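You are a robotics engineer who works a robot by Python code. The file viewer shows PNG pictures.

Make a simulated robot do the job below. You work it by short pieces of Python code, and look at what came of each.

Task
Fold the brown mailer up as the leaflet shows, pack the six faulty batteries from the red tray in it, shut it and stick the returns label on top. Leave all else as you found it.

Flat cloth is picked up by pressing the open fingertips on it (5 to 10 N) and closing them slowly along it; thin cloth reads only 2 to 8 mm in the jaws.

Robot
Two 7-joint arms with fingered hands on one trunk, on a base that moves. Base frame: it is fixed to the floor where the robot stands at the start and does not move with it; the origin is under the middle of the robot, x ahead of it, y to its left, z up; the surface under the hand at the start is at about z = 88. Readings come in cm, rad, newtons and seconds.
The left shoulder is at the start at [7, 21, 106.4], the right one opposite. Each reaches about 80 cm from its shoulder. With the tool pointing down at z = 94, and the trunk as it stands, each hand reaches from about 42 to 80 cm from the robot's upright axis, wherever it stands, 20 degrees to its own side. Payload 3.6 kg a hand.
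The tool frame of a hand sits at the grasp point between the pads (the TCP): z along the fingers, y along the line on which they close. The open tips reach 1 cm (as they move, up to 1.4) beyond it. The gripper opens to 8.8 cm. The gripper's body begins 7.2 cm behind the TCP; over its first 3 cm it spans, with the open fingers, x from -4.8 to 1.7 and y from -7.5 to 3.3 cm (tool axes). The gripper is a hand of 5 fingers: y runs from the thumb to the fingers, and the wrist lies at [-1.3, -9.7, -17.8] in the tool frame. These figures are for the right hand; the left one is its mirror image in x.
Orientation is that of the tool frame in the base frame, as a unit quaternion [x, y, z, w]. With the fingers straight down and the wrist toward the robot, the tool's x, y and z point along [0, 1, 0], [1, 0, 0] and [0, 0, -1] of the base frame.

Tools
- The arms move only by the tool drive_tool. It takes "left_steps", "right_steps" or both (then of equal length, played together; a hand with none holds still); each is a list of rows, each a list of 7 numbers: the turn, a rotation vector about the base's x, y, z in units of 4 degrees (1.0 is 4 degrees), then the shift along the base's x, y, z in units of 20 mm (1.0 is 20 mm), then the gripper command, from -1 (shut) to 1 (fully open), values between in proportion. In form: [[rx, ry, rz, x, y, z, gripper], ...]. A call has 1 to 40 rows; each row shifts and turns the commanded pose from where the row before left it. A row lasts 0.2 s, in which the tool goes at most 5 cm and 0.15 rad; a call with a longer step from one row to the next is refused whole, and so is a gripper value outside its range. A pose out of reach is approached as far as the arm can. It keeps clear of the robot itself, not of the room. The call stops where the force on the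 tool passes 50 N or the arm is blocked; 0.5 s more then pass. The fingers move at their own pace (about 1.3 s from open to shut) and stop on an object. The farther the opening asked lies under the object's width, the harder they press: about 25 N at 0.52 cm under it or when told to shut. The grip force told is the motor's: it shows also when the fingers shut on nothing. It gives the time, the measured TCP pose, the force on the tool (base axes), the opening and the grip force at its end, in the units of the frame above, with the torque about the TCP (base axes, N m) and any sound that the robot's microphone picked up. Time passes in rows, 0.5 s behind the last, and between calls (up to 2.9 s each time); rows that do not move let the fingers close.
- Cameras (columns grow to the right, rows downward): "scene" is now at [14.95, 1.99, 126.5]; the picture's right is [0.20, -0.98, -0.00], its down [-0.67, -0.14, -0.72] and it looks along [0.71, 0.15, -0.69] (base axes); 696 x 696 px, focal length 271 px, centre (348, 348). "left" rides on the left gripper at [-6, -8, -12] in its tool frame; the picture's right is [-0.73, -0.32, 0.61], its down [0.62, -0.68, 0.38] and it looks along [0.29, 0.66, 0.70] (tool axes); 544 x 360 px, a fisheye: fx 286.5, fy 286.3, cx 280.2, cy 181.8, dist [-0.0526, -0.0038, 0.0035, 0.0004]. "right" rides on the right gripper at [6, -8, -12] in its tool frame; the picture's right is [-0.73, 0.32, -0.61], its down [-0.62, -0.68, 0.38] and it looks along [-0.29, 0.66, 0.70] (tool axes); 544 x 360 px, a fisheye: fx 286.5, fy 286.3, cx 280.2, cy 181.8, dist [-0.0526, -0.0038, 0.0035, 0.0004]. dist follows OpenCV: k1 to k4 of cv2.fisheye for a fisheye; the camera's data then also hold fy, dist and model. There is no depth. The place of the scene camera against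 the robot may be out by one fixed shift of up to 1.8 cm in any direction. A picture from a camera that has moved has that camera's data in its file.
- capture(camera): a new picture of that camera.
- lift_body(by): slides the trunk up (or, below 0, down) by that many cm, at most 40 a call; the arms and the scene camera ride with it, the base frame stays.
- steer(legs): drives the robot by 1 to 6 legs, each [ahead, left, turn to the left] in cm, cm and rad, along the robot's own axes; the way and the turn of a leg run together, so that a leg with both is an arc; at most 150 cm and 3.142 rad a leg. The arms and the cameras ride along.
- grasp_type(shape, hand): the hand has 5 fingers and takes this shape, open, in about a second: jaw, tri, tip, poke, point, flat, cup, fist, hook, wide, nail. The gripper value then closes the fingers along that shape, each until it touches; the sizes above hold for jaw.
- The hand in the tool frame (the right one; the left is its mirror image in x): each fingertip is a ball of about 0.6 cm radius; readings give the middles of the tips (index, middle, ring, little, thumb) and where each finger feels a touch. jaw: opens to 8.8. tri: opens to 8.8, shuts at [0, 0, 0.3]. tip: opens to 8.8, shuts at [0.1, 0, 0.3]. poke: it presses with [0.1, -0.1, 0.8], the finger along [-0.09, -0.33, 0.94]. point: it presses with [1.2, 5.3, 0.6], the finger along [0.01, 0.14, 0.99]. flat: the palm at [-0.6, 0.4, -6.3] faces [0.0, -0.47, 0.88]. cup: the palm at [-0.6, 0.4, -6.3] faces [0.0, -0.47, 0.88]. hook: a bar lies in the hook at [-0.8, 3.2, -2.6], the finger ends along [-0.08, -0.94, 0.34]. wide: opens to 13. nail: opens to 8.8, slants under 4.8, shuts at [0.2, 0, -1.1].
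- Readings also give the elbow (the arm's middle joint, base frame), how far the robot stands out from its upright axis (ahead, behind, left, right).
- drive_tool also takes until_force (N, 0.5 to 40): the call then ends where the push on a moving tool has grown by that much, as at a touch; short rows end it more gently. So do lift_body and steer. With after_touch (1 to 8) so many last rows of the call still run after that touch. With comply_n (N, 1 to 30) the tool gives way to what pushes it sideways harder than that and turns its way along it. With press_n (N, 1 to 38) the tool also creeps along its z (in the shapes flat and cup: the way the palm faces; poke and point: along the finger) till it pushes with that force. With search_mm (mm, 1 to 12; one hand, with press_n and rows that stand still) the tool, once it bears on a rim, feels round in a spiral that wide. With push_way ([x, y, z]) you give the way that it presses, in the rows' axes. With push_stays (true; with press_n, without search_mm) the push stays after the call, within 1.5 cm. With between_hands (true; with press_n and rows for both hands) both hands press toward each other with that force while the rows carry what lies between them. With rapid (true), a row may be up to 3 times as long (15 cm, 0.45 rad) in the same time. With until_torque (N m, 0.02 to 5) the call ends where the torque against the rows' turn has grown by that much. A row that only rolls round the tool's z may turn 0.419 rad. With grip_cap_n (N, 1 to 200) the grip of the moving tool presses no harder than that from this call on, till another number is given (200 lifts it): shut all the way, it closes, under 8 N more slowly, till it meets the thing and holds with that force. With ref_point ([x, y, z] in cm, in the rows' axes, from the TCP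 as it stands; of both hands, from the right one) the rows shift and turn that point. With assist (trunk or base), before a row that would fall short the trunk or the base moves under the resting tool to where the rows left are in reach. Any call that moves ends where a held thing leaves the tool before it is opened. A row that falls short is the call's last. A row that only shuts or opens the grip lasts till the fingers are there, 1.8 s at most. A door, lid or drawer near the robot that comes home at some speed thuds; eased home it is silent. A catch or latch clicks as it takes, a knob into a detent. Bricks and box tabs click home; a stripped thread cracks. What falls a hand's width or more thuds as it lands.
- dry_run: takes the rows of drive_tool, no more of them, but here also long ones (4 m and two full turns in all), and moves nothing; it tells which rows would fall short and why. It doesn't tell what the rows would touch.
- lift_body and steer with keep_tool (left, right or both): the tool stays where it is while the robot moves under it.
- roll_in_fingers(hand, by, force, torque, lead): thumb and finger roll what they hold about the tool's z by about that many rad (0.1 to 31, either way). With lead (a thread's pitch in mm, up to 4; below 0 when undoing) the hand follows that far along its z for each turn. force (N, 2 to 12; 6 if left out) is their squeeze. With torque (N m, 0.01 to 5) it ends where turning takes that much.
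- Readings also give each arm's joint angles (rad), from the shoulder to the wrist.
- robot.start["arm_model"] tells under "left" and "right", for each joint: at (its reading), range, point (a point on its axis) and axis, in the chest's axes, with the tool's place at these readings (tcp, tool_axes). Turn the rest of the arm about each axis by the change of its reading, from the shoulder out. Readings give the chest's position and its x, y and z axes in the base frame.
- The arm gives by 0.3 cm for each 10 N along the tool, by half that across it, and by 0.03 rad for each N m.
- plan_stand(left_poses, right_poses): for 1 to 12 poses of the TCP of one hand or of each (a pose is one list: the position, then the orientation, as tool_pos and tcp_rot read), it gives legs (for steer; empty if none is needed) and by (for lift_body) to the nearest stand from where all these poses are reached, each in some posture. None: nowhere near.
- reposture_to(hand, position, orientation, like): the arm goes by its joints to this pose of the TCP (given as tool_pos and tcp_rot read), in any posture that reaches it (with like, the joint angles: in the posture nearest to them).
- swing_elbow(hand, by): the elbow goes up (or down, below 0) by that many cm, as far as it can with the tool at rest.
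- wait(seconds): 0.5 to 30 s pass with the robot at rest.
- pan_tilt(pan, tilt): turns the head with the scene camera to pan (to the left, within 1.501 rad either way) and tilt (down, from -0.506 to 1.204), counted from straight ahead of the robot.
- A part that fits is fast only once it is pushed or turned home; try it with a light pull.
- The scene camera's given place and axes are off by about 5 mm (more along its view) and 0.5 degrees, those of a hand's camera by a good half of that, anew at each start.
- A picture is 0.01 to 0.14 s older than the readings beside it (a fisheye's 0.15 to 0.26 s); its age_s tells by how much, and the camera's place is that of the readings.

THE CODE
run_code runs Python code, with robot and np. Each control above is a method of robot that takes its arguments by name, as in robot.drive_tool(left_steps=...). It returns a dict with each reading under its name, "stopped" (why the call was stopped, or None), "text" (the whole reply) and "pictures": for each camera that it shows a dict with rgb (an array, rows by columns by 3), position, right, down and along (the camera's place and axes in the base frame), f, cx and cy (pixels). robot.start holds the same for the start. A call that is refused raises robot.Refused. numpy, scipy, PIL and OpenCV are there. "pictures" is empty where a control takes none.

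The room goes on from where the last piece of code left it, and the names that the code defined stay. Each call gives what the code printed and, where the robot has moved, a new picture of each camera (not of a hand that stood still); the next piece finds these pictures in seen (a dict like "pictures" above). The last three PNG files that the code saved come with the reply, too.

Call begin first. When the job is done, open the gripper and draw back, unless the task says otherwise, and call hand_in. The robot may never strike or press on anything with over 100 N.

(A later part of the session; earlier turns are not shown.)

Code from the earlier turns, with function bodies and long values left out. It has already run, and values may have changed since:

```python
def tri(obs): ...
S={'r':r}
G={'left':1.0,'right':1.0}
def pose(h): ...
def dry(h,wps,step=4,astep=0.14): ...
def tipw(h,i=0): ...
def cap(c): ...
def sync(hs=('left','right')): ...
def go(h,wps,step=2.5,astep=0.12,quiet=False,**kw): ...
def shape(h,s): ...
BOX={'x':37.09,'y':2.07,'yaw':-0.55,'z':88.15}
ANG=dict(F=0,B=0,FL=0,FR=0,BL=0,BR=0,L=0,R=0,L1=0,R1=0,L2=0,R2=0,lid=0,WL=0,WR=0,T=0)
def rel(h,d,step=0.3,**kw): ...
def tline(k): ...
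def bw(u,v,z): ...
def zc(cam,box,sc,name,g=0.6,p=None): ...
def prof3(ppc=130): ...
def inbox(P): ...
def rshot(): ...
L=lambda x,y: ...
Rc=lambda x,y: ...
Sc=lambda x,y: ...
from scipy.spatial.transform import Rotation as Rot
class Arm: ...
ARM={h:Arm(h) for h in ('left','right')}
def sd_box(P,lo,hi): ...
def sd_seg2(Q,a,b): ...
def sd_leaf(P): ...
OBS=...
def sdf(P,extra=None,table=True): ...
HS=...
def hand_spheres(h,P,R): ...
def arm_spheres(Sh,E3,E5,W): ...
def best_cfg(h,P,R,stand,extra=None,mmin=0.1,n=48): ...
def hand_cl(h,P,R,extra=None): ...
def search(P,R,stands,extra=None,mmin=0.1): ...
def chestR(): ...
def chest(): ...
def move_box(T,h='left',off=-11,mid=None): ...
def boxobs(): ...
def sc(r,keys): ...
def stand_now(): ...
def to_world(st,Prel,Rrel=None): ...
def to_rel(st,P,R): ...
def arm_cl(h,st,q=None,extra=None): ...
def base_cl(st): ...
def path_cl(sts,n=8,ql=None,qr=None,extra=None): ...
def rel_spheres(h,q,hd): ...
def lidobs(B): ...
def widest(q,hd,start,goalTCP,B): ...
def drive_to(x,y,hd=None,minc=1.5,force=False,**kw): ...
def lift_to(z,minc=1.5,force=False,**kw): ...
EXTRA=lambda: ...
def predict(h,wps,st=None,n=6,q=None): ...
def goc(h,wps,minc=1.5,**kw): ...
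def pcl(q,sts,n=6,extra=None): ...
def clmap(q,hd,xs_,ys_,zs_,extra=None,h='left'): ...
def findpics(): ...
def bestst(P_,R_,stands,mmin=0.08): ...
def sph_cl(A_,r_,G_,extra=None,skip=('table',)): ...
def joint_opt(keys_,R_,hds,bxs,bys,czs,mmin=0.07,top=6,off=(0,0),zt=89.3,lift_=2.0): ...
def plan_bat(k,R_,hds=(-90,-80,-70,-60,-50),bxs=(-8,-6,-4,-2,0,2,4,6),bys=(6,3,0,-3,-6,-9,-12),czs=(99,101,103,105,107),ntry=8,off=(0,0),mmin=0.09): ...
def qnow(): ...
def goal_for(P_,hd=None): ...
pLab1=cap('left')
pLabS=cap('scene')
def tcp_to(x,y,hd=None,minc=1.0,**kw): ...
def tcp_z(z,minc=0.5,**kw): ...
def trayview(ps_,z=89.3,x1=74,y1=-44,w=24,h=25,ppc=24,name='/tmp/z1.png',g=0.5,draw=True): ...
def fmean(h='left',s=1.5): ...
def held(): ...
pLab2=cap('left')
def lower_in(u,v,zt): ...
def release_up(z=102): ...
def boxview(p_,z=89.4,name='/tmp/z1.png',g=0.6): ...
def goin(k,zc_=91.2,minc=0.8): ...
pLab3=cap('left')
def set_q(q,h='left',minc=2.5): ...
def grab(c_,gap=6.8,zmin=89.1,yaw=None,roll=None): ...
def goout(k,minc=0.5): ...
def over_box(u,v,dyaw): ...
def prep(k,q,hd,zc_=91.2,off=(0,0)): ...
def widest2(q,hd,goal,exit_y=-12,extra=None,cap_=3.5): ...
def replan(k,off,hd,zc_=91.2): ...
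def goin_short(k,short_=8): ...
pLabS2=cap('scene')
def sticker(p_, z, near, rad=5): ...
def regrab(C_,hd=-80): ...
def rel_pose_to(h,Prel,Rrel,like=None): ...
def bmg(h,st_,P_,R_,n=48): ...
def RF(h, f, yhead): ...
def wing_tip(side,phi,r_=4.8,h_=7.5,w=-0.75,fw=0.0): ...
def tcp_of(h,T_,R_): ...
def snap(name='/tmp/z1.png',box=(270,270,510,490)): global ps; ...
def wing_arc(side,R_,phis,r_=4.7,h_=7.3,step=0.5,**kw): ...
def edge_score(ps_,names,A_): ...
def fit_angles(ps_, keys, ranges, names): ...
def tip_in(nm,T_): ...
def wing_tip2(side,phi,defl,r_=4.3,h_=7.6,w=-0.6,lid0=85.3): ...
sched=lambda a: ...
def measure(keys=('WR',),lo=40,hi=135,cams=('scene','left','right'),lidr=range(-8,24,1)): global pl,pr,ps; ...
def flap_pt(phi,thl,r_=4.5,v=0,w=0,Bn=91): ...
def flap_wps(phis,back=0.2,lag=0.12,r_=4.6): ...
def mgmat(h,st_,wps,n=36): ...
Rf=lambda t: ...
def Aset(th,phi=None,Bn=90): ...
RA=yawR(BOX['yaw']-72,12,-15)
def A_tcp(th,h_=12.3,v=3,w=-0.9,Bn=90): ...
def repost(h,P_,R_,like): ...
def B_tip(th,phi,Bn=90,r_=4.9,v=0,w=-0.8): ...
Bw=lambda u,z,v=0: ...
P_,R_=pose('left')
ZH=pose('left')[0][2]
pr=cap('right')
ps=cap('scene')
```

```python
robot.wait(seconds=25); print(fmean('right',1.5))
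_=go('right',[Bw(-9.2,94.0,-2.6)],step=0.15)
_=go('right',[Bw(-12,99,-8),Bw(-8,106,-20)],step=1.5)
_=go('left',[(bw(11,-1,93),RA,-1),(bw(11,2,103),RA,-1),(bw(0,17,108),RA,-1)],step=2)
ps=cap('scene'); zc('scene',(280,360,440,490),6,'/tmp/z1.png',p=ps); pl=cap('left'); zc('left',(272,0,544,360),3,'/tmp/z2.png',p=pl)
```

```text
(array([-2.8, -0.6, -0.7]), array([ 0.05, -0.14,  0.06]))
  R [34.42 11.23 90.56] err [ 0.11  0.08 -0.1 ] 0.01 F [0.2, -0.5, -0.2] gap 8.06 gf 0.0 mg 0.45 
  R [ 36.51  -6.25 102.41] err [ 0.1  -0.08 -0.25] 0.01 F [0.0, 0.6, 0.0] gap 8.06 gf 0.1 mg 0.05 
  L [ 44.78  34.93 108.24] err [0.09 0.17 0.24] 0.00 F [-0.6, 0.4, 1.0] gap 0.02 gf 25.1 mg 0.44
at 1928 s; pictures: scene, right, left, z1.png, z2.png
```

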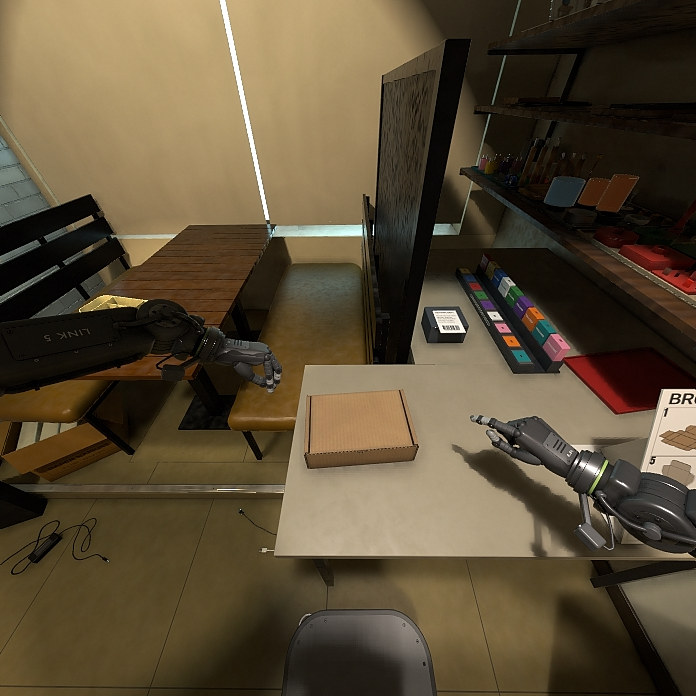

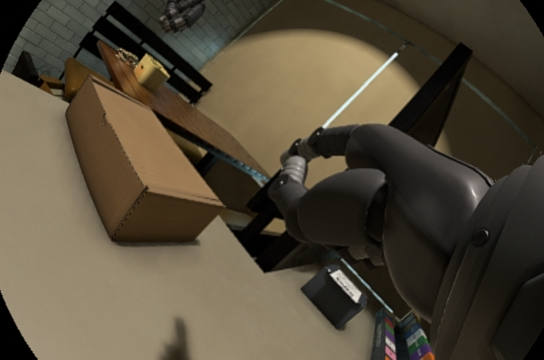

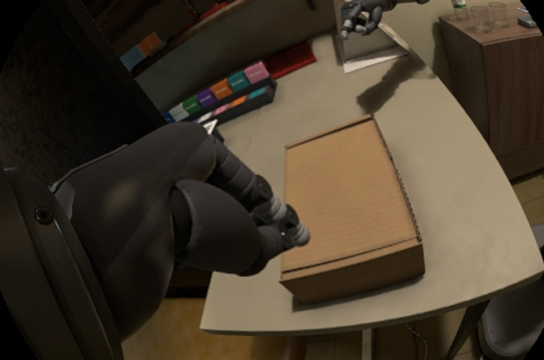

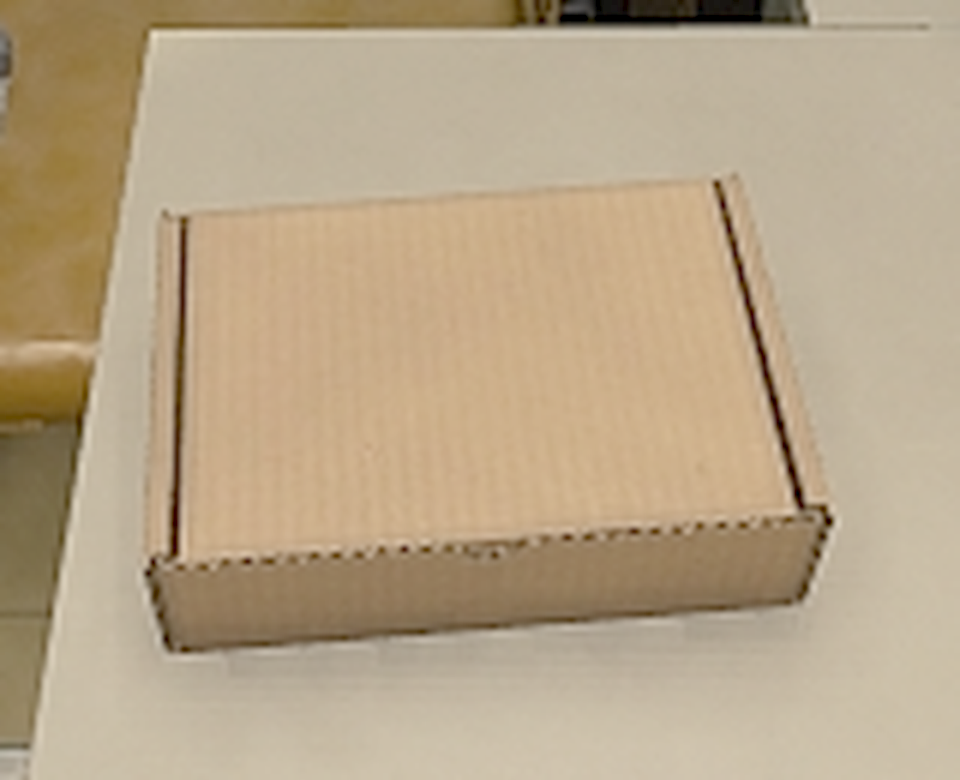

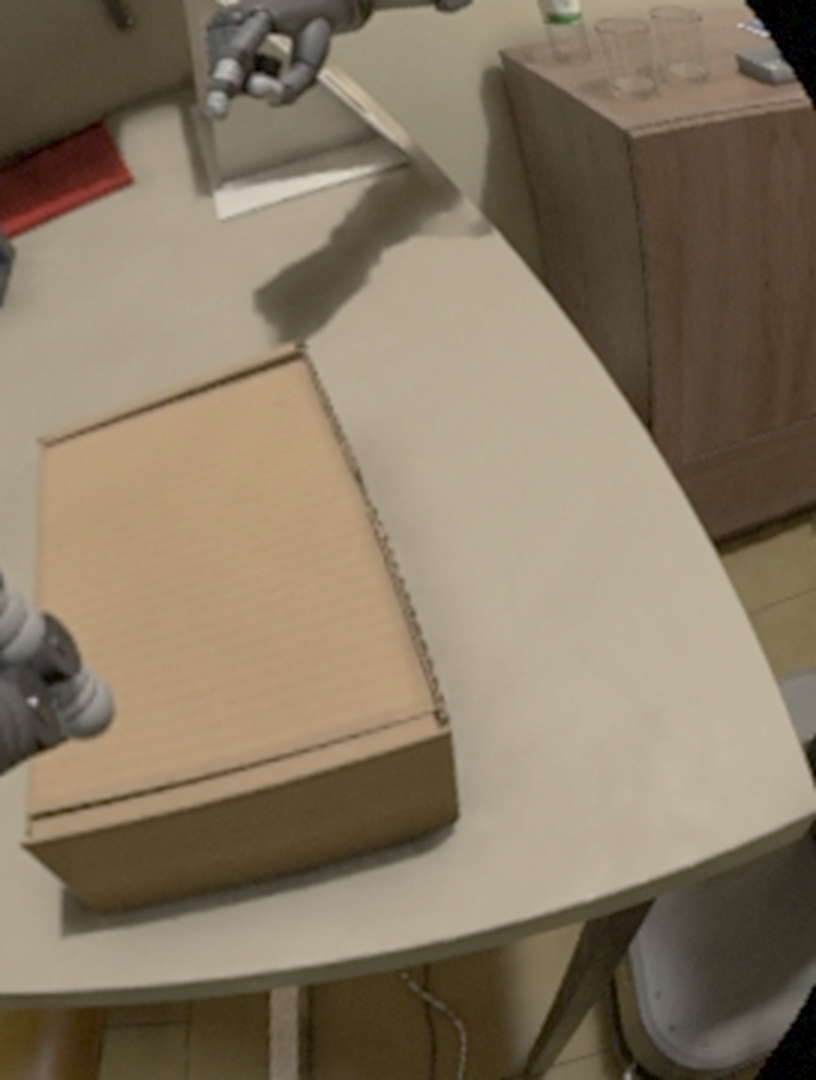

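```python
ps=cap('scene')
print(ps['position'],ps['along'])
print(stand_now())
from PIL import Image
Image.fromarray(ps['rgb']).resize((1392,1392),Image.LANCZOS).save('/tmp/s.png')
print(OBS)
```

```text
[ 11.96  19.62 149.09] [ 0.73  0.   -0.69]
(-4.3, 18.41, np.float64(-0.057295779513082325), 128.83)
{'shelf': ((44.8, -86, 115.8), (190, -42, 118)), 'brk': ((44.7, -86, 114.8), (46.8, -42, 118)), 'items': ((47, -86, 118), (190, -46, 124)), 'shelf2': ((44.7, -86, 136), (190, -42, 146)), 'rack': ((65, -43, 80), (130, -29, 91.5)), 'rack2': ((65, -43, 80), (130, -37, 98.8)), 'wall': ((-200, -100, 0), (200, -85, 300)), 'part': ((70, -1.5, 80), (200, 14, 190)), 'stand': ((78, -21, 80), (92, -5, 96)), 'side': ((-130, -90, 0), (-7.5, -42, 79)), 'leg': ((23, 26, 0), (30, 32, 86)), 'bottle': ((-21, -75, 77), (-11, -65, 103.5)), 'glasses': ((-33, -62, 77), (-10, -48, 95)), 'rail': ((-150, -85, 105), (-45, -74, 128)), 'spray': ((-100, -80, 77), (-70, -60, 104))}
at 1928 s; pictures: s.png
```

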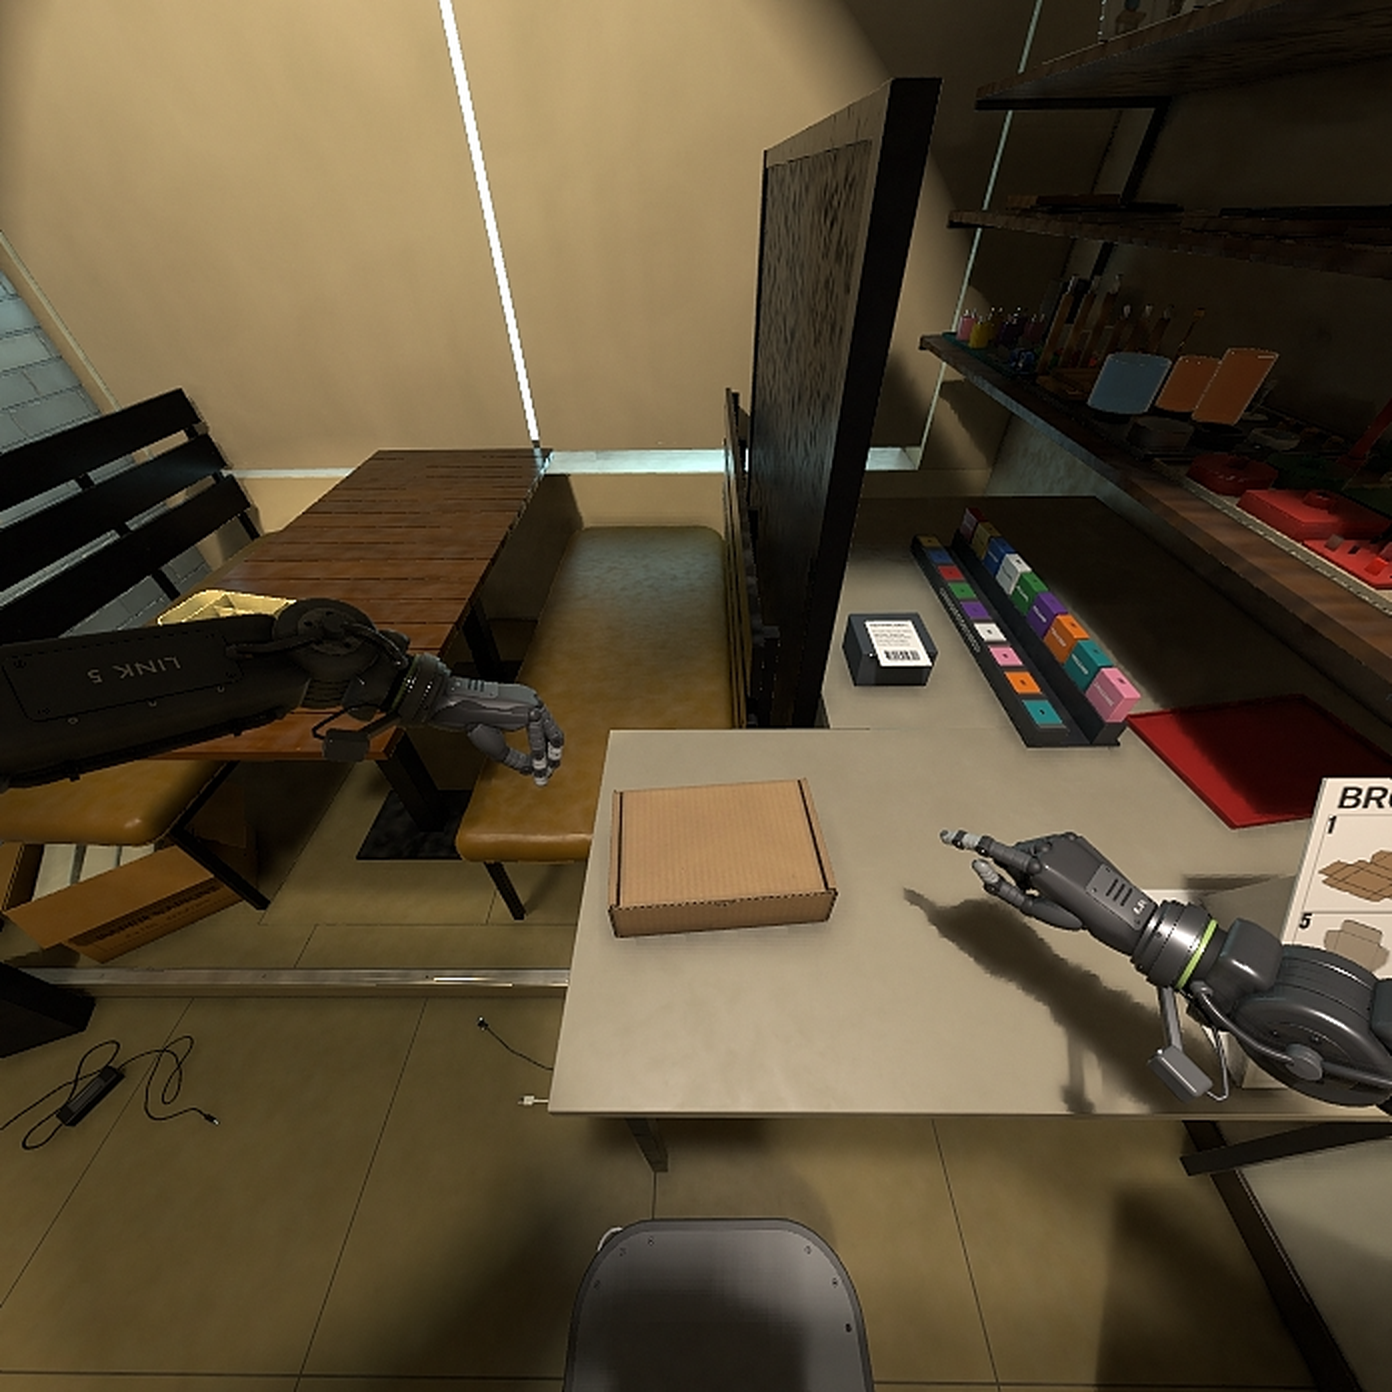

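```python
Image.fromarray(pLab1['rgb']).resize((1632,1080),Image.LANCZOS).save('/tmp/a.png')
Image.fromarray(pLab2['rgb']).resize((1632,1080),Image.LANCZOS).save('/tmp/b.png')
Image.fromarray(pLab3['rgb']).resize((1632,1080),Image.LANCZOS).save('/tmp/c.png')
for p in [pLab1,pLab2,pLab3,pLabS,pLabS2]: print(p['position'],p['along'])
```

```text
[ 45.14 -14.66 105.03] [ 0.65  0.12 -0.75]
[ 44.41 -15.38 114.2 ] [ 0.64  0.13 -0.75]
[ 49.02  -0.39 118.03] [ 0.65  0.14 -0.75]
[ -1.23  34.62 129.85] [ 0.38 -0.66 -0.65]
[ 12.64  -7.27 124.78] [ 0.74 -0.35 -0.57]
at 1928 s; pictures: a.png, b.png, c.png
```

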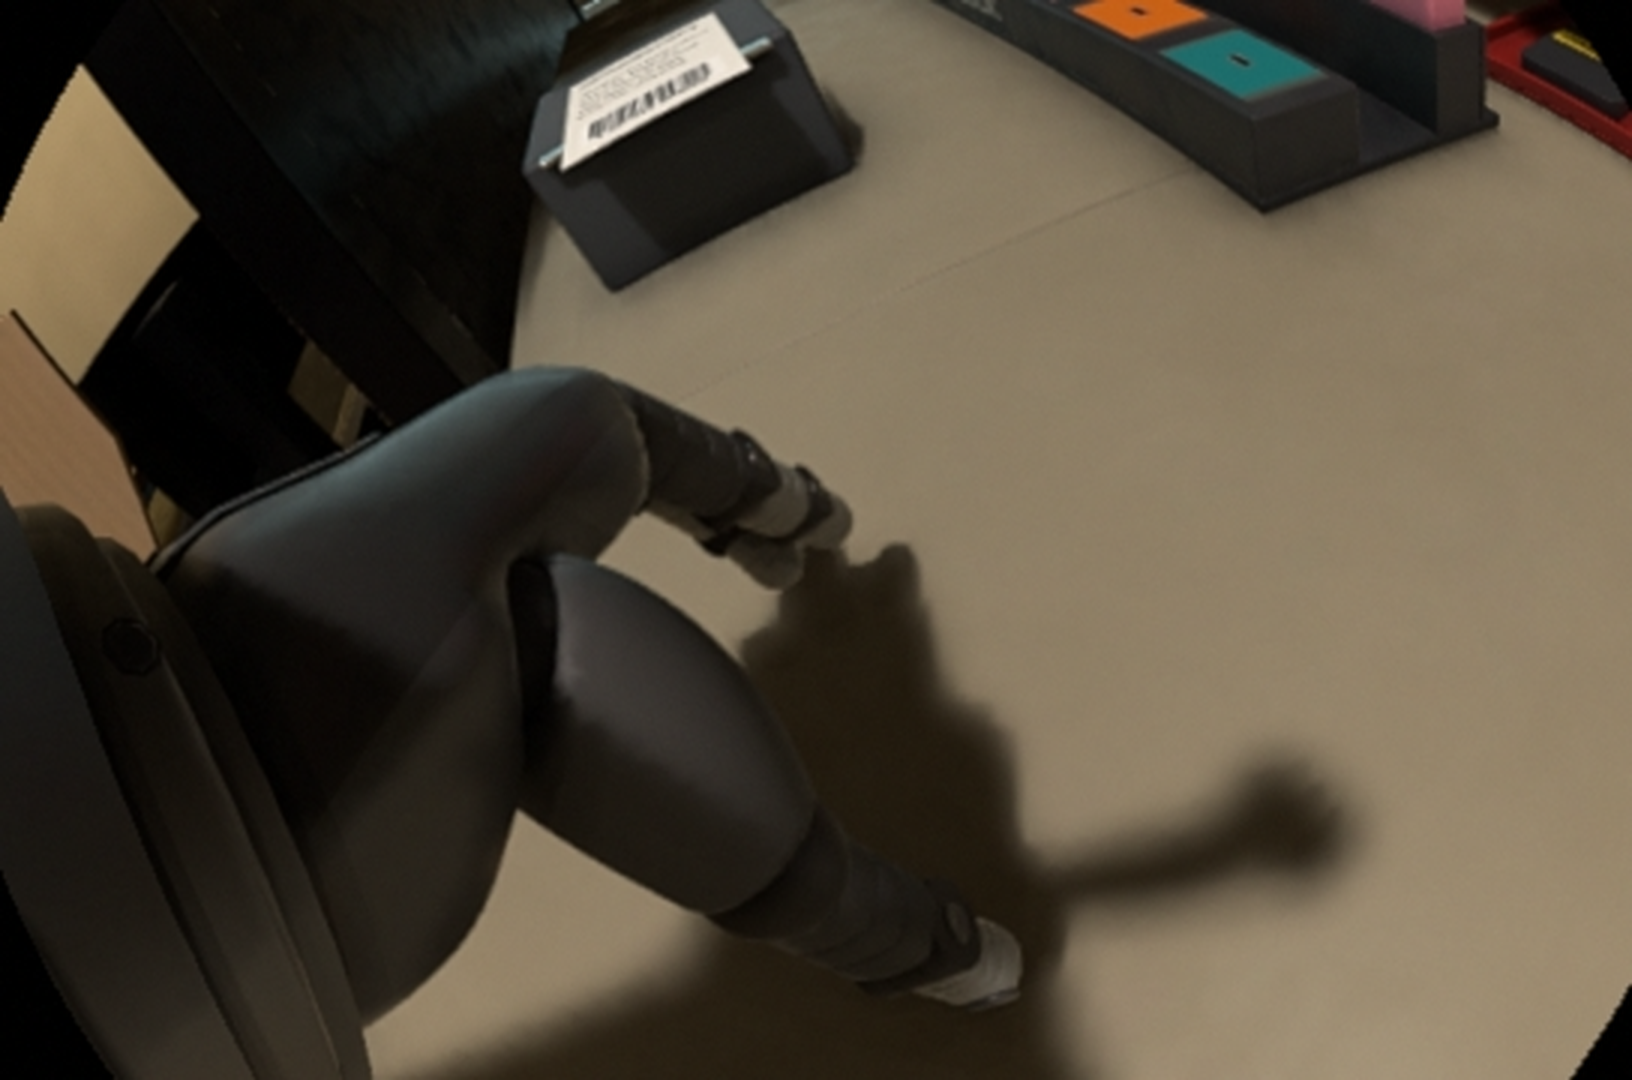

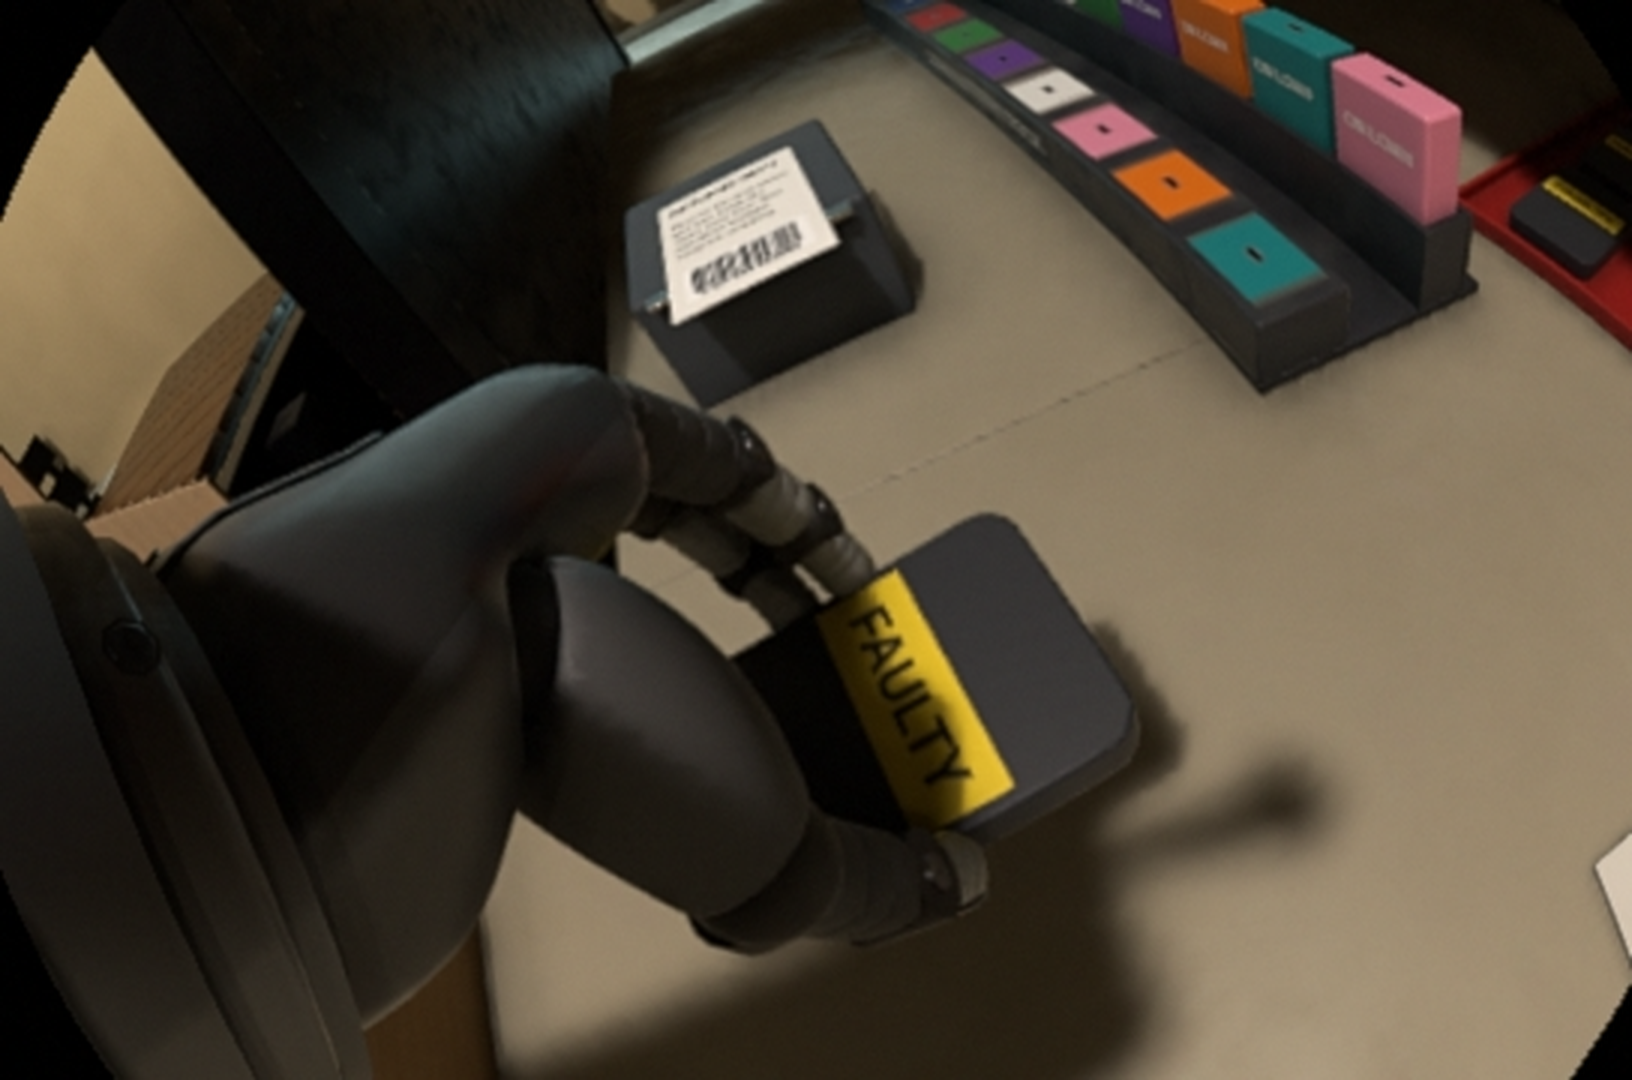

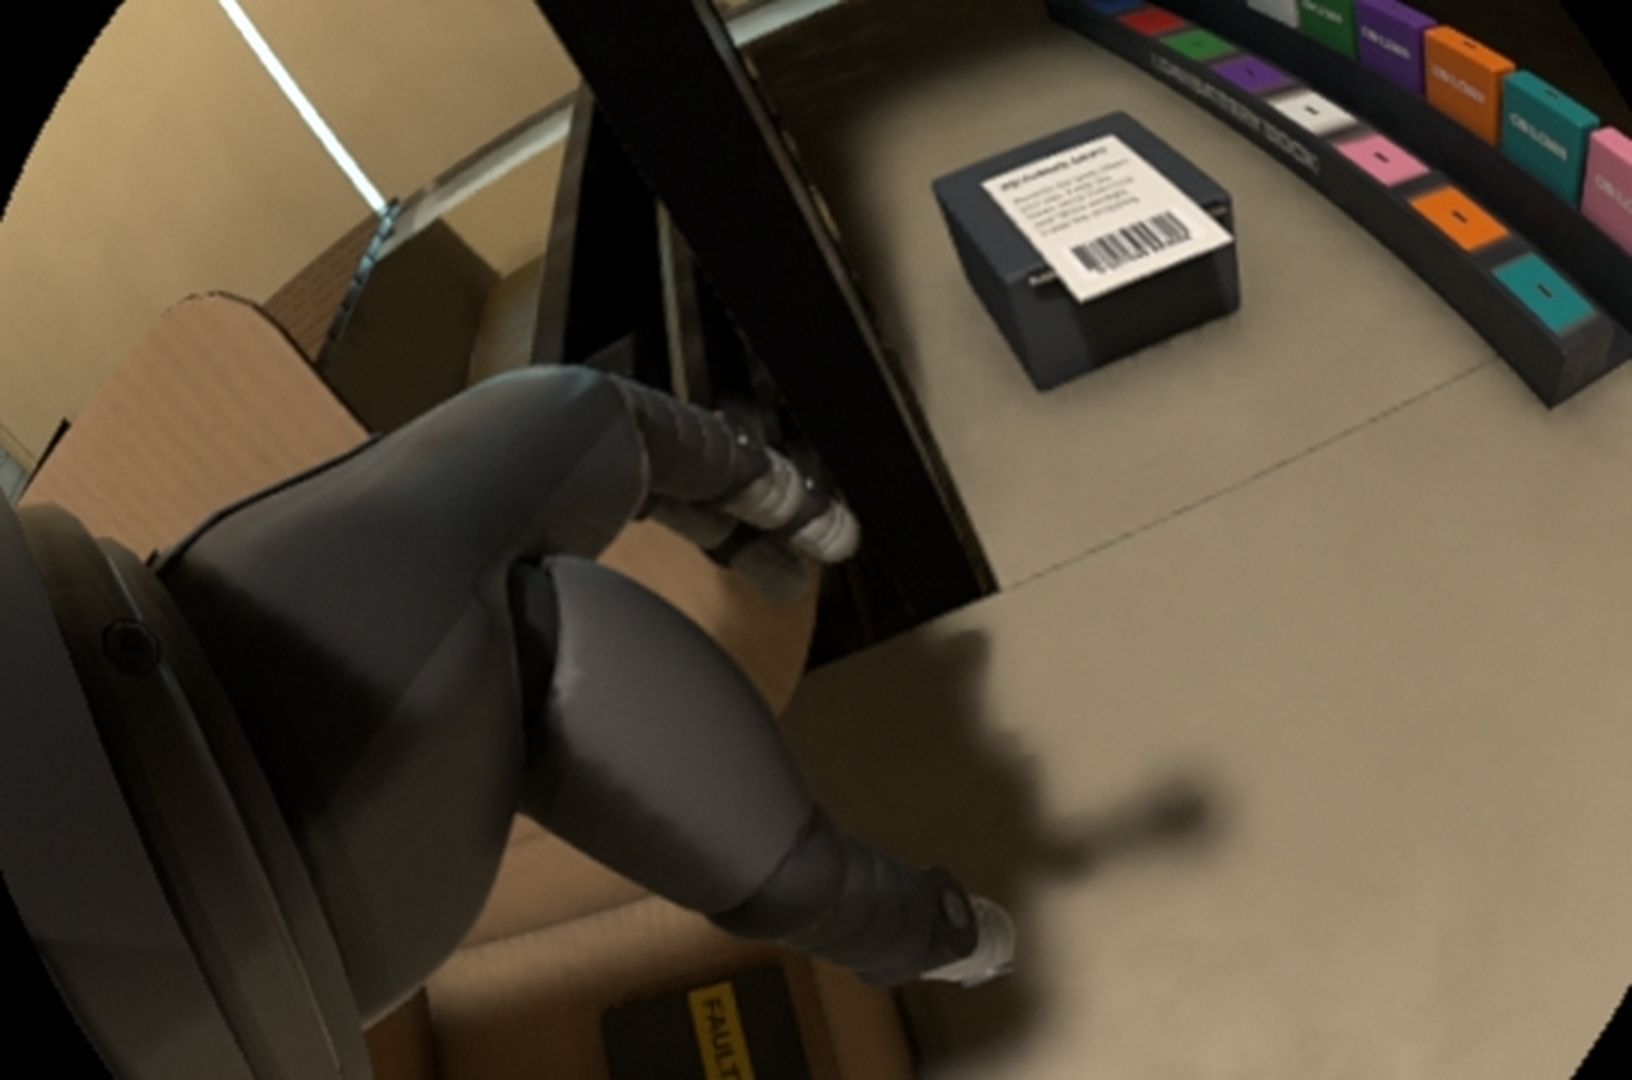

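```python
pts={'NL':[(562,170),(673,325),(1081,302)],'NR':[(752,66),(840,243),(1233,238)],'FL':[(570,90),(658,212),(981,181)],'FR':[(714,12),(790,146),(1113,135)],
'dBNL':[(615,292),(705,408),(1043,390)],'dBNR':[(856,165),(915,308),(1240,308)],'dTNL':[(525,165),(630,312),(1003,283)],'dTFL':[(540,95),(625,215),(932,184)],'barL':[(541,164),(645,308),(1031,281)],'barR':[(773,42),(851,210),(1226,209)]}
LB={}
for k,v in pts.items():
    X,res=tri([(p,u/3,w/3) for p,(u,w) in zip([pLab1,pLab2,pLab3],v)]); LB[k]=X; print(k,X.round(2),res.round(2))
print(np.linalg.norm(LB['NL']-LB['NR']),np.linalg.norm(LB['NL']-LB['FL']),np.linalg.norm(LB['NR']-LB['FR']))
a=zc('scene',(405,290,485,360),12,'/tmp/a.png',g=0.7,p=ps)
```

```text
NL [74.72 -8.33 95.86] [0.13 0.15 0.06]
NR [ 74.89 -15.99  95.77] [0.1  0.07 0.05]
FL [86.4  -8.41 95.8 ] [0.21 0.09 0.16]
FR [ 86.2  -16.12  95.79] [0.14 0.14 0.07]
dBNL [78.27 -6.45 88.49] [0.18 0.13 0.11]
dBNR [ 78.16 -18.05  88.49] [0.07 0.13 0.06]
dTNL [78.19 -6.28 95.67] [0.13 0.07 0.09]
dTFL [88.46 -6.46 95.78] [0.1  0.08 0.1 ]
barL [77.33 -7.17 95.77] [0.15 0.18 0.08]
barR [ 77.16 -17.15  95.62] [0.11 0.16 0.06]
7.662425007824303 11.67862249439648 11.308105965766485
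at 1928 s; pictures: a.png
```

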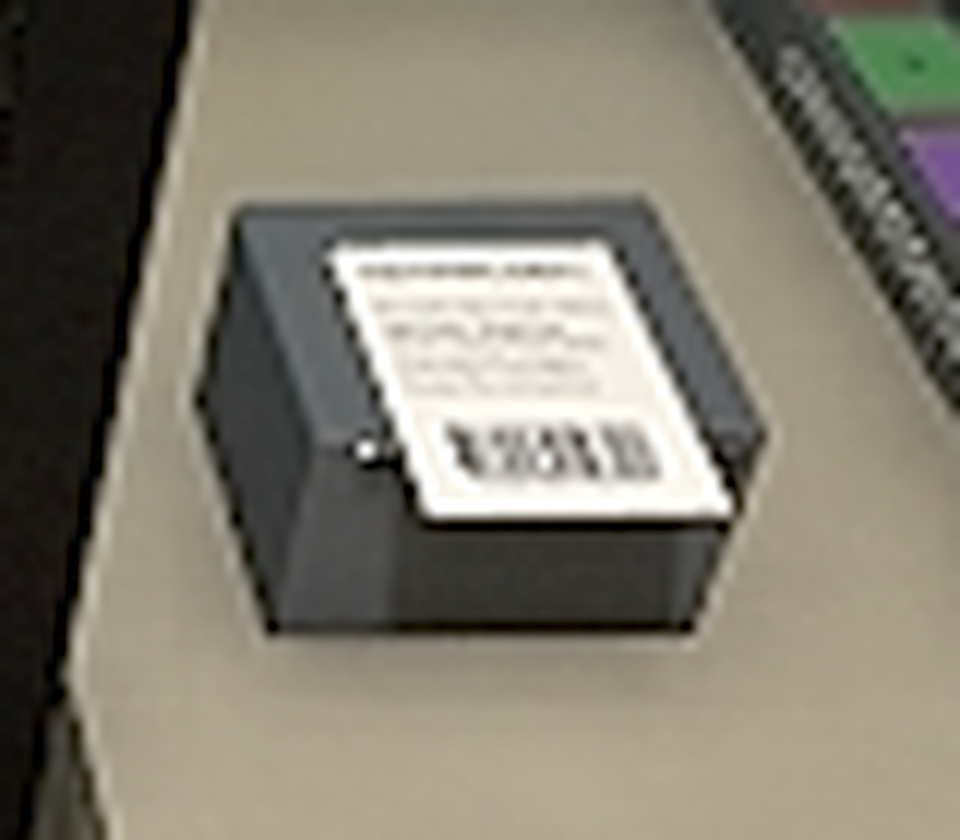

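```python
for h in ('left','right'):
    print(h,[np.round(j['range'],2) for j in robot.start['arm_model'][h]['joints']] if 'joints' in robot.start['arm_model'][h] else robot.start['arm_model'][h].keys())
    print(S['r'][h+'_joint angles'])
def Rp(hd,pitch,up,roll=0):
    # tool z heading hd, pitched down; up: fingers above the thumb
    z=np.array([1.,0,0]); y=np.array([0,0,1.]) if up else np.array([0,0,-1.]); x=np.cross(y,z)
    return Rot.from_euler('z',hd,degrees=True)*Rot.from_euler('y',pitch,degrees=True)*Rot.from_euler('x',roll,degrees=True)*Rot.from_matrix(np.c_[x,y,z])
def anymg(h,st_,P_,R_,n=72):
    o_=ARM[h].ikall(*to_rel(st_,np.array(P_,float),R_),n=n)
    if o_ is None: return (-1,None,None)
    i_=np.argmax(o_['mg']); return (round(float(o_['mg'][i_]),2),np.round(o_['Q'][i_],2),np.round(to_world(st_,o_['E'][i_])))
import time
t0=time.time()
PL=np.array([75.7,-12.2,95.5])
for h in ('right','left'):
  for up,pitch in ((False,0),(True,25)):
    for hd in (-60,-30,0,30,60):
        best=(-9,)
        for bx in (-5,5):
            for by in ((-10,0,10,18) if h=='right' else (-12,0)):
                if by>3 and bx>0: continue
                for cz in (110,120,130):
                    m=anymg(h,(bx,by,0,cz),PL,Rp(hd,pitch,up),n=36)
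                    if m[0]>best[0]: best=(m[0],(bx,by,cz),m[1],m[2])
        print(h,up,hd,best)
print(time.time()-t0)
```

```text
left dict_keys(['at', 'range', 'point', 'axis', 'slides', 'tcp', 'tool_axes'])
[1.833, 0.986, -2.124, 1.693, -0.517, 0.778, 2.094]
right dict_keys(['at', 'range', 'point', 'axis', 'slides', 'tcp', 'tool_axes'])
[0.888, 1.604, -1.649, 2.215, -1.881, -0.382, 2.95]
right False -60 (-1, (-5, -10, 110), None, None)
right False -30 (0.46, (-5, 18, 110), array([ 1.6 ,  0.2 , -2.07,  0.49, -1.97,  0.82,  1.19]), array([ 32.,  -7., 110.]))
right False 0 (0.81, (-5, 18, 110), array([ 1.55,  0.54, -1.74,  0.84, -1.9 ,  0.57,  0.56]), array([ 29., -16., 109.]))
right False 30 (0.8, (5, 0, 110), array([ 1.6 ,  0.68, -1.77,  1.47, -1.95,  0.52,  0.53]), array([ 37., -38., 110.]))
right False 60 (0.78, (5, -10, 120), array([ 1.32,  0.38, -1.61,  0.92, -0.95,  0.59, -0.95]), array([ 40., -40., 113.]))
right True -60 (-1, (-5, -10, 110), None, None)
right True -30 (0.61, (-5, 18, 110), array([ 1.01,  0.21, -0.61,  0.72,  1.9 ,  0.76, -1.38]), array([29., -8., 96.]))
right True 0 (0.82, (-5, 10, 110), array([ 1.03,  0.42, -0.96,  0.93,  1.95,  0.43, -1.01]), array([ 27., -21.,  97.]))
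right True 30 (1.09, (5, 0, 110), array([ 1.03,  0.69, -1.22,  1.38,  1.54,  0.32, -0.37]), array([ 34., -38.,  98.]))
right True 60 (0.7, (5, -10, 110), array([ 1.14,  0.36, -1.17,  0.82,  0.01,  0.72,  1.14]), array([ 39., -39.,  99.]))
left False -60 (0.79, (5, -12, 110), array([ 1.55,  0.39, -1.71,  1.05, -0.97,  0.62, -0.7 ]), array([ 41.,  18., 109.]))
left False -30 (0.73, (5, -12, 110), array([ 1.63,  0.37, -1.82,  1.37,  1.  , -0.59, -2.27]), array([ 41.,  18., 111.]))
left False 0 (0.47, (5, -12, 120), array([ 1.5 ,  0.07, -2.  ,  1.14,  0.64, -0.92, -1.5 ]), array([ 42.,   8., 117.]))
left False 30 (0.11, (5, -12, 110), array([ 1.66, -0.29, -2.09,  0.65, -2.04,  1.27,  1.67]), array([ 40.,  -2., 111.]))
left False 60 (-1, (-5, -12, 110), None, None)
left True -60 (0.72, (5, -12, 110), array([ 1.16,  0.32, -1.23,  0.81,  0.09,  0.68,  1.09]), array([40., 16., 99.]))
left True -30 (0.82, (5, -12, 110), array([ 1.16,  0.44, -1.43,  1.33,  2.04,  0.49, -0.83]), array([38., 20., 99.]))
left True 0 (0.51, (5, -12, 110), array([ 0.82,  0.11, -0.92,  1.33,  2.17,  0.85, -1.67]), array([35., 10., 90.]))
left True 30 (0.11, (5, -12, 110), array([ 0.91, -0.29, -0.8 ,  0.82,  1.84,  1.28, -1.61]), array([36., -2., 94.]))
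left True 60 (-1, (-5, -12, 110), None, None)
0.19820880889892578
at 1928 s; pictures: none, as the robot has not moved
```

```python
print([np.round(r_,2) for r_ in robot.start['arm_model']['right']['range']])
ANG.update(F=90,B=90,lid=90,WL=90,WR=90,T=90); print(ANG,BOX)
OBS['stand']=((77,-18.3,80),(89,-6,95.8))
EXTRA=lambda:dict(box=((BOX['x']-8.6,BOX['y']-12.6,88),(BOX['x']+8.6,BOX['y']+12.6,95.6)))
print(HS)
for hd in (0,15,30):
    for st in [(-4.3,18.4),(-4,10),(2,2)]:
        print('pick',hd,st,[(cz,)+tuple(anymg('right',(st[0],st[1],0,cz),PL,Rp(hd,0,False))[:1]) for cz in (110,115,120,125,129)])
PP=np.array([41.2,15.8,98.5])
for hd in (3,18,33):
    for st in [(-4.3,18.4),(-15,18.4),(-25,18.4),(-15,28),(-25,28)]:
        print('place',hd,st,[(cz,)+tuple(anymg('right',(st[0],st[1],0,cz),PP,Rp(hd,15,False))[:1]) for cz in (110,115,120,125,129)])
```

```text
[array([-1.15,  2.97]), array([-0.4 ,  2.57]), array([-2.57,  2.57]), array([0.03, 2.51]), array([-2.86,  2.86]), array([-1.41,  1.41]), array([-3.,  3.])]
{'F': 90, 'B': 90, 'FL': 92, 'FR': 92, 'BL': 92, 'BR': 94, 'L': 89, 'R': 89, 'L1': 92, 'R1': 92, 'L2': 88, 'R2': 88, 'lid': 90, 'WL': 90, 'WR': 90, 'T': 90} {'x': 45.57, 'y': 17.78, 'yaw': 2.96, 'z': 88.15}
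[[ -1.3  -9.7 -17.8   5. ]
 [ -1.3  -7.  -14.    4.6]
 [ -1.3  -4.  -10.5   4. ]
 [ -1.4   0.   -8.    3.6]
 [ -1.4   3.   -5.    3.2]
 [ -1.4   3.5  -2.5   2.3]
 [  0.   -4.5  -6.    2. ]
 [  6.   -8.  -12.    2.8]
 [  4.   -9.  -15.    2. ]]
pick 0 (-4.3, 18.4) [(110, 0.81), (115, 0.8), (120, 0.68), (125, 0.43), (129, -1)]
pick 0 (-4, 10) [(110, 0.73), (115, 0.77), (120, 0.78), (125, 0.59), (129, -1)]
pick 0 (2, 2) [(110, 0.59), (115, 0.61), (120, 0.64), (125, 0.69), (129, 0.74)]
pick 15 (-4.3, 18.4) [(110, 0.75), (115, 0.67), (120, 0.51), (125, -1), (129, -1)]
pick 15 (-4, 10) [(110, 0.87), (115, 0.85), (120, 0.73), (125, 0.52), (129, -1)]
pick 15 (2, 2) [(110, 0.75), (115, 0.8), (120, 0.86), (125, 0.87), (129, 0.83)]
pick 30 (-4.3, 18.4) [(110, -1), (115, -1), (120, -1), (125, -1), (129, -1)]
pick 30 (-4, 10) [(110, 0.7), (115, 0.62), (120, 0.43), (125, -1), (129, -1)]
pick 30 (2, 2) [(110, 0.86), (115, 0.91), (120, 0.96), (125, 0.93), (129, 0.86)]
place 3 (-4.3, 18.4) [(110, 0.25), (115, 0.25), (120, 0.28), (125, 0.22), (129, 0.19)]
place 3 (-15, 18.4) [(110, 0.39), (115, 0.39), (120, 0.37), (125, 0.35), (129, 0.35)]
place 3 (-25, 18.4) [(110, 0.45), (115, 0.47), (120, 0.46), (125, 0.49), (129, 0.52)]
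place 3 (-15, 28) [(110, 0.38), (115, 0.39), (120, 0.37), (125, 0.37), (129, 0.39)]
place 3 (-25, 28) [(110, 0.45), (115, 0.48), (120, 0.52), (125, 0.54), (129, 0.56)]
place 18 (-4.3, 18.4) [(110, 0.18), (115, 0.18), (120, 0.21), (125, 0.27), (129, 0.27)]
place 18 (-15, 18.4) [(110, 0.48), (115, 0.45), (120, 0.47), (125, 0.48), (129, 0.48)]
place 18 (-25, 18.4) [(110, 0.56), (115, 0.54), (120, 0.58), (125, 0.62), (129, 0.64)]
place 18 (-15, 28) [(110, 0.45), (115, 0.45), (120, 0.48), (125, 0.53), (129, 0.56)]
place 18 (-25, 28) [(110, 0.54), (115, 0.59), (120, 0.63), (125, 0.65), (129, 0.68)]
place 33 (-4.3, 18.4) [(110, 0.16), (115, 0.16), (120, 0.19), (125, 0.26), (129, 0.33)]
place 33 (-15, 18.4) [(110, 0.55), (115, 0.56), (120, 0.59), (125, 0.59), (129, 0.62)]
place 33 (-25, 18.4) [(110, 0.63), (115, 0.64), (120, 0.68), (125, 0.73), (129, 0.77)]
place 33 (-15, 28) [(110, 0.49), (115, 0.49), (120, 0.52), (125, 0.57), (129, 0.64)]
place 33 (-25, 28) [(110, 0.64), (115, 0.65), (120, 0.7), (125, 0.76), (129, 0.81)]
at 1928 s; pictures: none, as the robot has not moved
```

```python
sync(['left','right'])
Pl,Rl=pose('left'); Pr,Rr=pose('right'); print(Pl,Pr,G)
print(predict('left',[(Pl+[0,3,10],Rl)]))
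R0=Rp(10,0,False)
mid=Rot.from_rotvec(((R0*Rr.inv()).as_rotvec())*0.5)*Rr
print(np.degrees((R0*Rr.inv()).magnitude()))
print(predict('right',[([48,-8,110],Rr),([54,-10,112],mid),([58,-12,112],R0)]))
print(dry('right',[([48,-8,110],Rr),([54,-10,112],mid),([58,-12,112],R0)])['text'])
```

```text
[ 44.78  34.93 108.24] [ 36.51  -6.08 102.57] {'left': -1.0, 'right': 1.0}
[((15.2, 'box'), 0.41, [19.0, 64.0, 136.0])]
166.1084543299709
[((4.6, 'leaf'), 0.01, [7.0, -30.0, 116.0]), ((4.7, 'leaf'), 0.47, [15.0, -29.0, 118.0]), ((7.2, 'leaf'), 0.41, [15.0, -29.0, 119.0])]
right hand would fall short: row 3, 4 (row 3: joint 7 at its end (1 is at the shoulder); short by 3.3 cm and 0.017 rad; another posture of the arm reaches the last pose; with assist the robot looks for a place from which the rows are in reach)
right fingertips at the last pose, as now bent (base frame): [[58.2, -13.2, 106.8], [53.1, -12.1, 112.5], [52.5, -10.9, 112.7], [51.9, -10.0, 112.7], [56.1, -13.9, 109.4]]
right hand would fall short: row 3, 4 (row 3: joint 7 at its end (1 is at the shoulder); short by 3.3 cm and 0.017 rad; another posture of the arm reaches the last pose; with assist the robot looks for a place from which the rows are in reach)
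right fingertips at the last pose, as now bent (base frame): [[58.2, -13.2, 106.8], [53.1, -12.1, 112.5], [52.5, -10.9, 112.7], [51.9, -10.0, 112.7], [56.1, -13.9, 109.4]]
at 1928 s; pictures: scene
```

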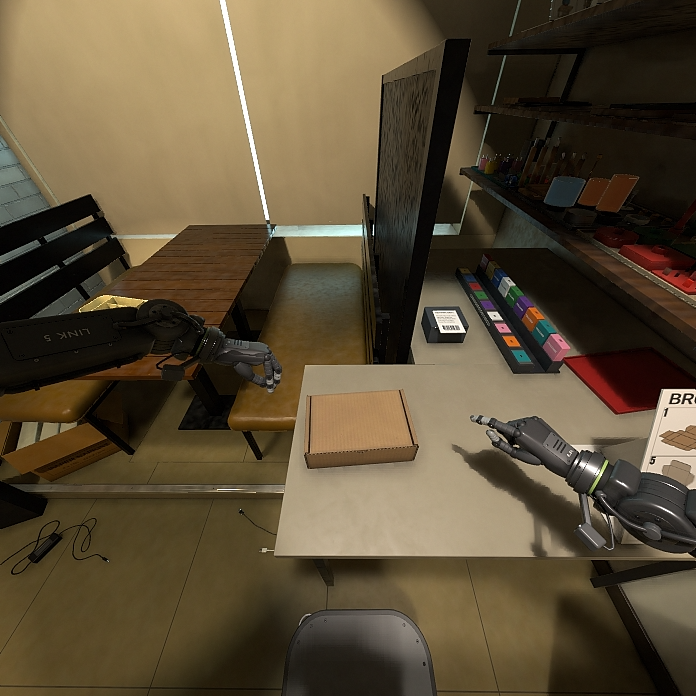

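```python
def slerp(Ra,Rb,t): return Rot.from_rotvec((Rb*Ra.inv()).as_rotvec()*t)*Ra
wps=[([44,-6,106],slerp(Rr,R0,0.2)),([52,-8,111],slerp(Rr,R0,0.55)),([58,-12,112],R0)]
print(predict('right',wps))
d=dry('right',wps)
```

```text
[((8.5, 'leaf'), 0.01, [12.0, -31.0, 134.0]), ((8.5, 'leaf'), 0.28, [18.0, -25.0, 143.0]), ((9.2, 'leaf'), 0.15, [20.0, -26.0, 138.0])]
every row is in reach
right fingertips at the last pose, as now bent (base frame): [[58.2, -13.2, 106.8], [53.1, -12.1, 112.5], [52.5, -10.9, 112.7], [51.9, -10.0, 112.7], [56.1, -13.9, 109.4]]
at 1928 s; pictures: scene
```

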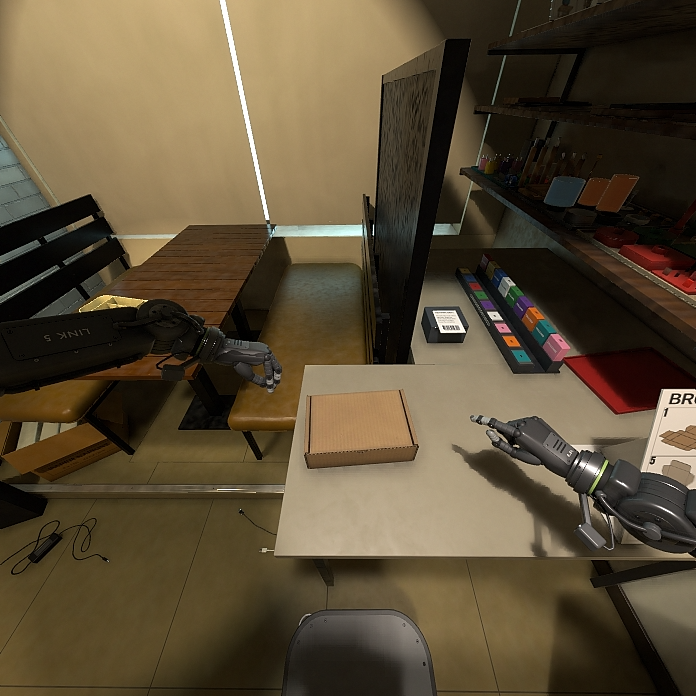

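```python
_=go('left',[(Pl+[0,3,10],Rl)])
for w in wps:
    _=go('right',[w]); print(S['r']['right_joint angles'],S['r']['right_elbow'],arm_cl('right',stand_now(),None,EXTRA()))
_=shape('right','tri'); print(_['text'])
```

```text
L [ 44.84  37.93 118.03] err [ 0.06 -0.   -0.21] 0.00 F [-0.1, 0.3, -0.4] gap 0.02 gf 24.9 mg 0.42 
  R [ 43.94  -5.94 105.87] err [-0.06  0.06 -0.13] 0.01 F [0.2, -0.6, -0.1] gap 8.06 gf 0.1 mg -0.01 
[1.983, 1.414, -2.478, 2.121, -2.236, -0.08, 3.009] [9.62, -32.67, 130.07] (9.1, 'leaf')
  EXTRA {'right hand out of reach, approached as far as the arm can': 'row 2 (row 2: joint 3, 7 at its end (1 is at the shoulder); short by 1.2 cm and 0.105 rad)'}
   >> right hand out of reach, approached as far as the arm can: row 2 (row 2: joint 3, 7 at its end (1 is at the shoulder); short by 1.2 cm and 0.105 rad)
  R [ 45.05  -6.07 106.34] err [0. 0. 0.] 0.00 F [-0.3, -0.7, -0.5] gap 8.06 gf 0.1 mg 0.00 
   * right hand out of reach, approached as far as the arm can row 2 (row 2: joint 3, 7 at its end (1 is at the shoulder); short by 1.2 cm and 0.105 rad)
[2.065, 1.368, -2.543, 2.11, -2.283, -0.058, 2.998] [10.97, -32.61, 131.25] (9.3, 'leaf')
  EXTRA {'right hand out of reach, approached as far as the arm can': 'row 2 (row 2: joint 3, 7 at its end (1 is at the shoulder); short by 0.9 cm and 0.122 rad)'}
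   >> right hand out of reach, approached as far as the arm can: row 2 (row 2: joint 3, 7 at its end (1 is at the shoulder); short by 0.9 cm and 0.122 rad)
  R [ 45.66  -6.2  106.39] err [0. 0. 0.] 0.00 F [1.1, 0.0, 0.0] gap 8.06 gf 0.1 mg 0.00 
   * right hand out of reach, approached as far as the arm can row 2 (row 2: joint 3, 7 at its end (1 is at the shoulder); short by 0.9 cm and 0.122 rad)
[2.094, 1.335, -2.562, 2.103, -2.334, -0.028, 2.971] [11.59, -32.16, 131.4] (9.5, 'leaf')
clock: 1934.1
left_tool_pos: [44.87, 37.91, 118.03]
left_tcp_rot: [0.972, 0.165, -0.107, 0.126]
left_wrist_force: [-0.4, -0.4, 0.4]
left_wrist_torque: [0.0, -0.03, 0.0]
left_finger_gap: 0.02
left_grip_force: 24.9
left_shape: jaw
left_fingertips: [[-0.46, -0.15, 0.22], [0.84, 0.41, 0.27], [2.23, 0.21, -0.04], [3.59, 0.42, -0.99], [0.27, 0.32, 0.04]]
left_joint angles: [2.04, 1.051, -2.101, 1.67, -0.518, 0.991, 2.224]
left_elbow: [18.8, 64.46, 136.08]
right_tool_pos: [45.63, -6.23, 106.41]
right_tcp_rot: [0.133, 0.922, 0.085, 0.354]
right_wrist_force: [0.0, 0.2, -0.5]
right_wrist_torque: [-0.02, 0.01, 0.0]
right_finger_gap: 7.98
right_grip_force: 0.0
right_shape: tri
right_fingertips: [[0.64, 4.62, 0.3], [-0.67, 4.55, 0.28], [-2.18, -0.66, -4.72], [-3.1, -0.68, -5.26], [0.07, -4.53, 0.28]]
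right_joint angles: [2.093, 1.337, -2.56, 2.103, -2.334, -0.026, 2.971]
right_elbow: [11.16, -32.26, 131.65]
trunk travel left (down, up): [-83.0, 11.0]
robot x, y, heading: [-4.3, 18.41, -0.001]
stands out: [55.7, 26.7, 53.7, 57.8]
chest position: [-3.85, 18.16, 129.44]
chest axes: [[1.0, -0.0002, -0.0024], [0.0002, 1.0, 0.0002], [0.0024, -0.0002, 1.0]]
head pan, tilt: [0.0, 0.75]
at 1934 s; pictures: scene, right, left
```

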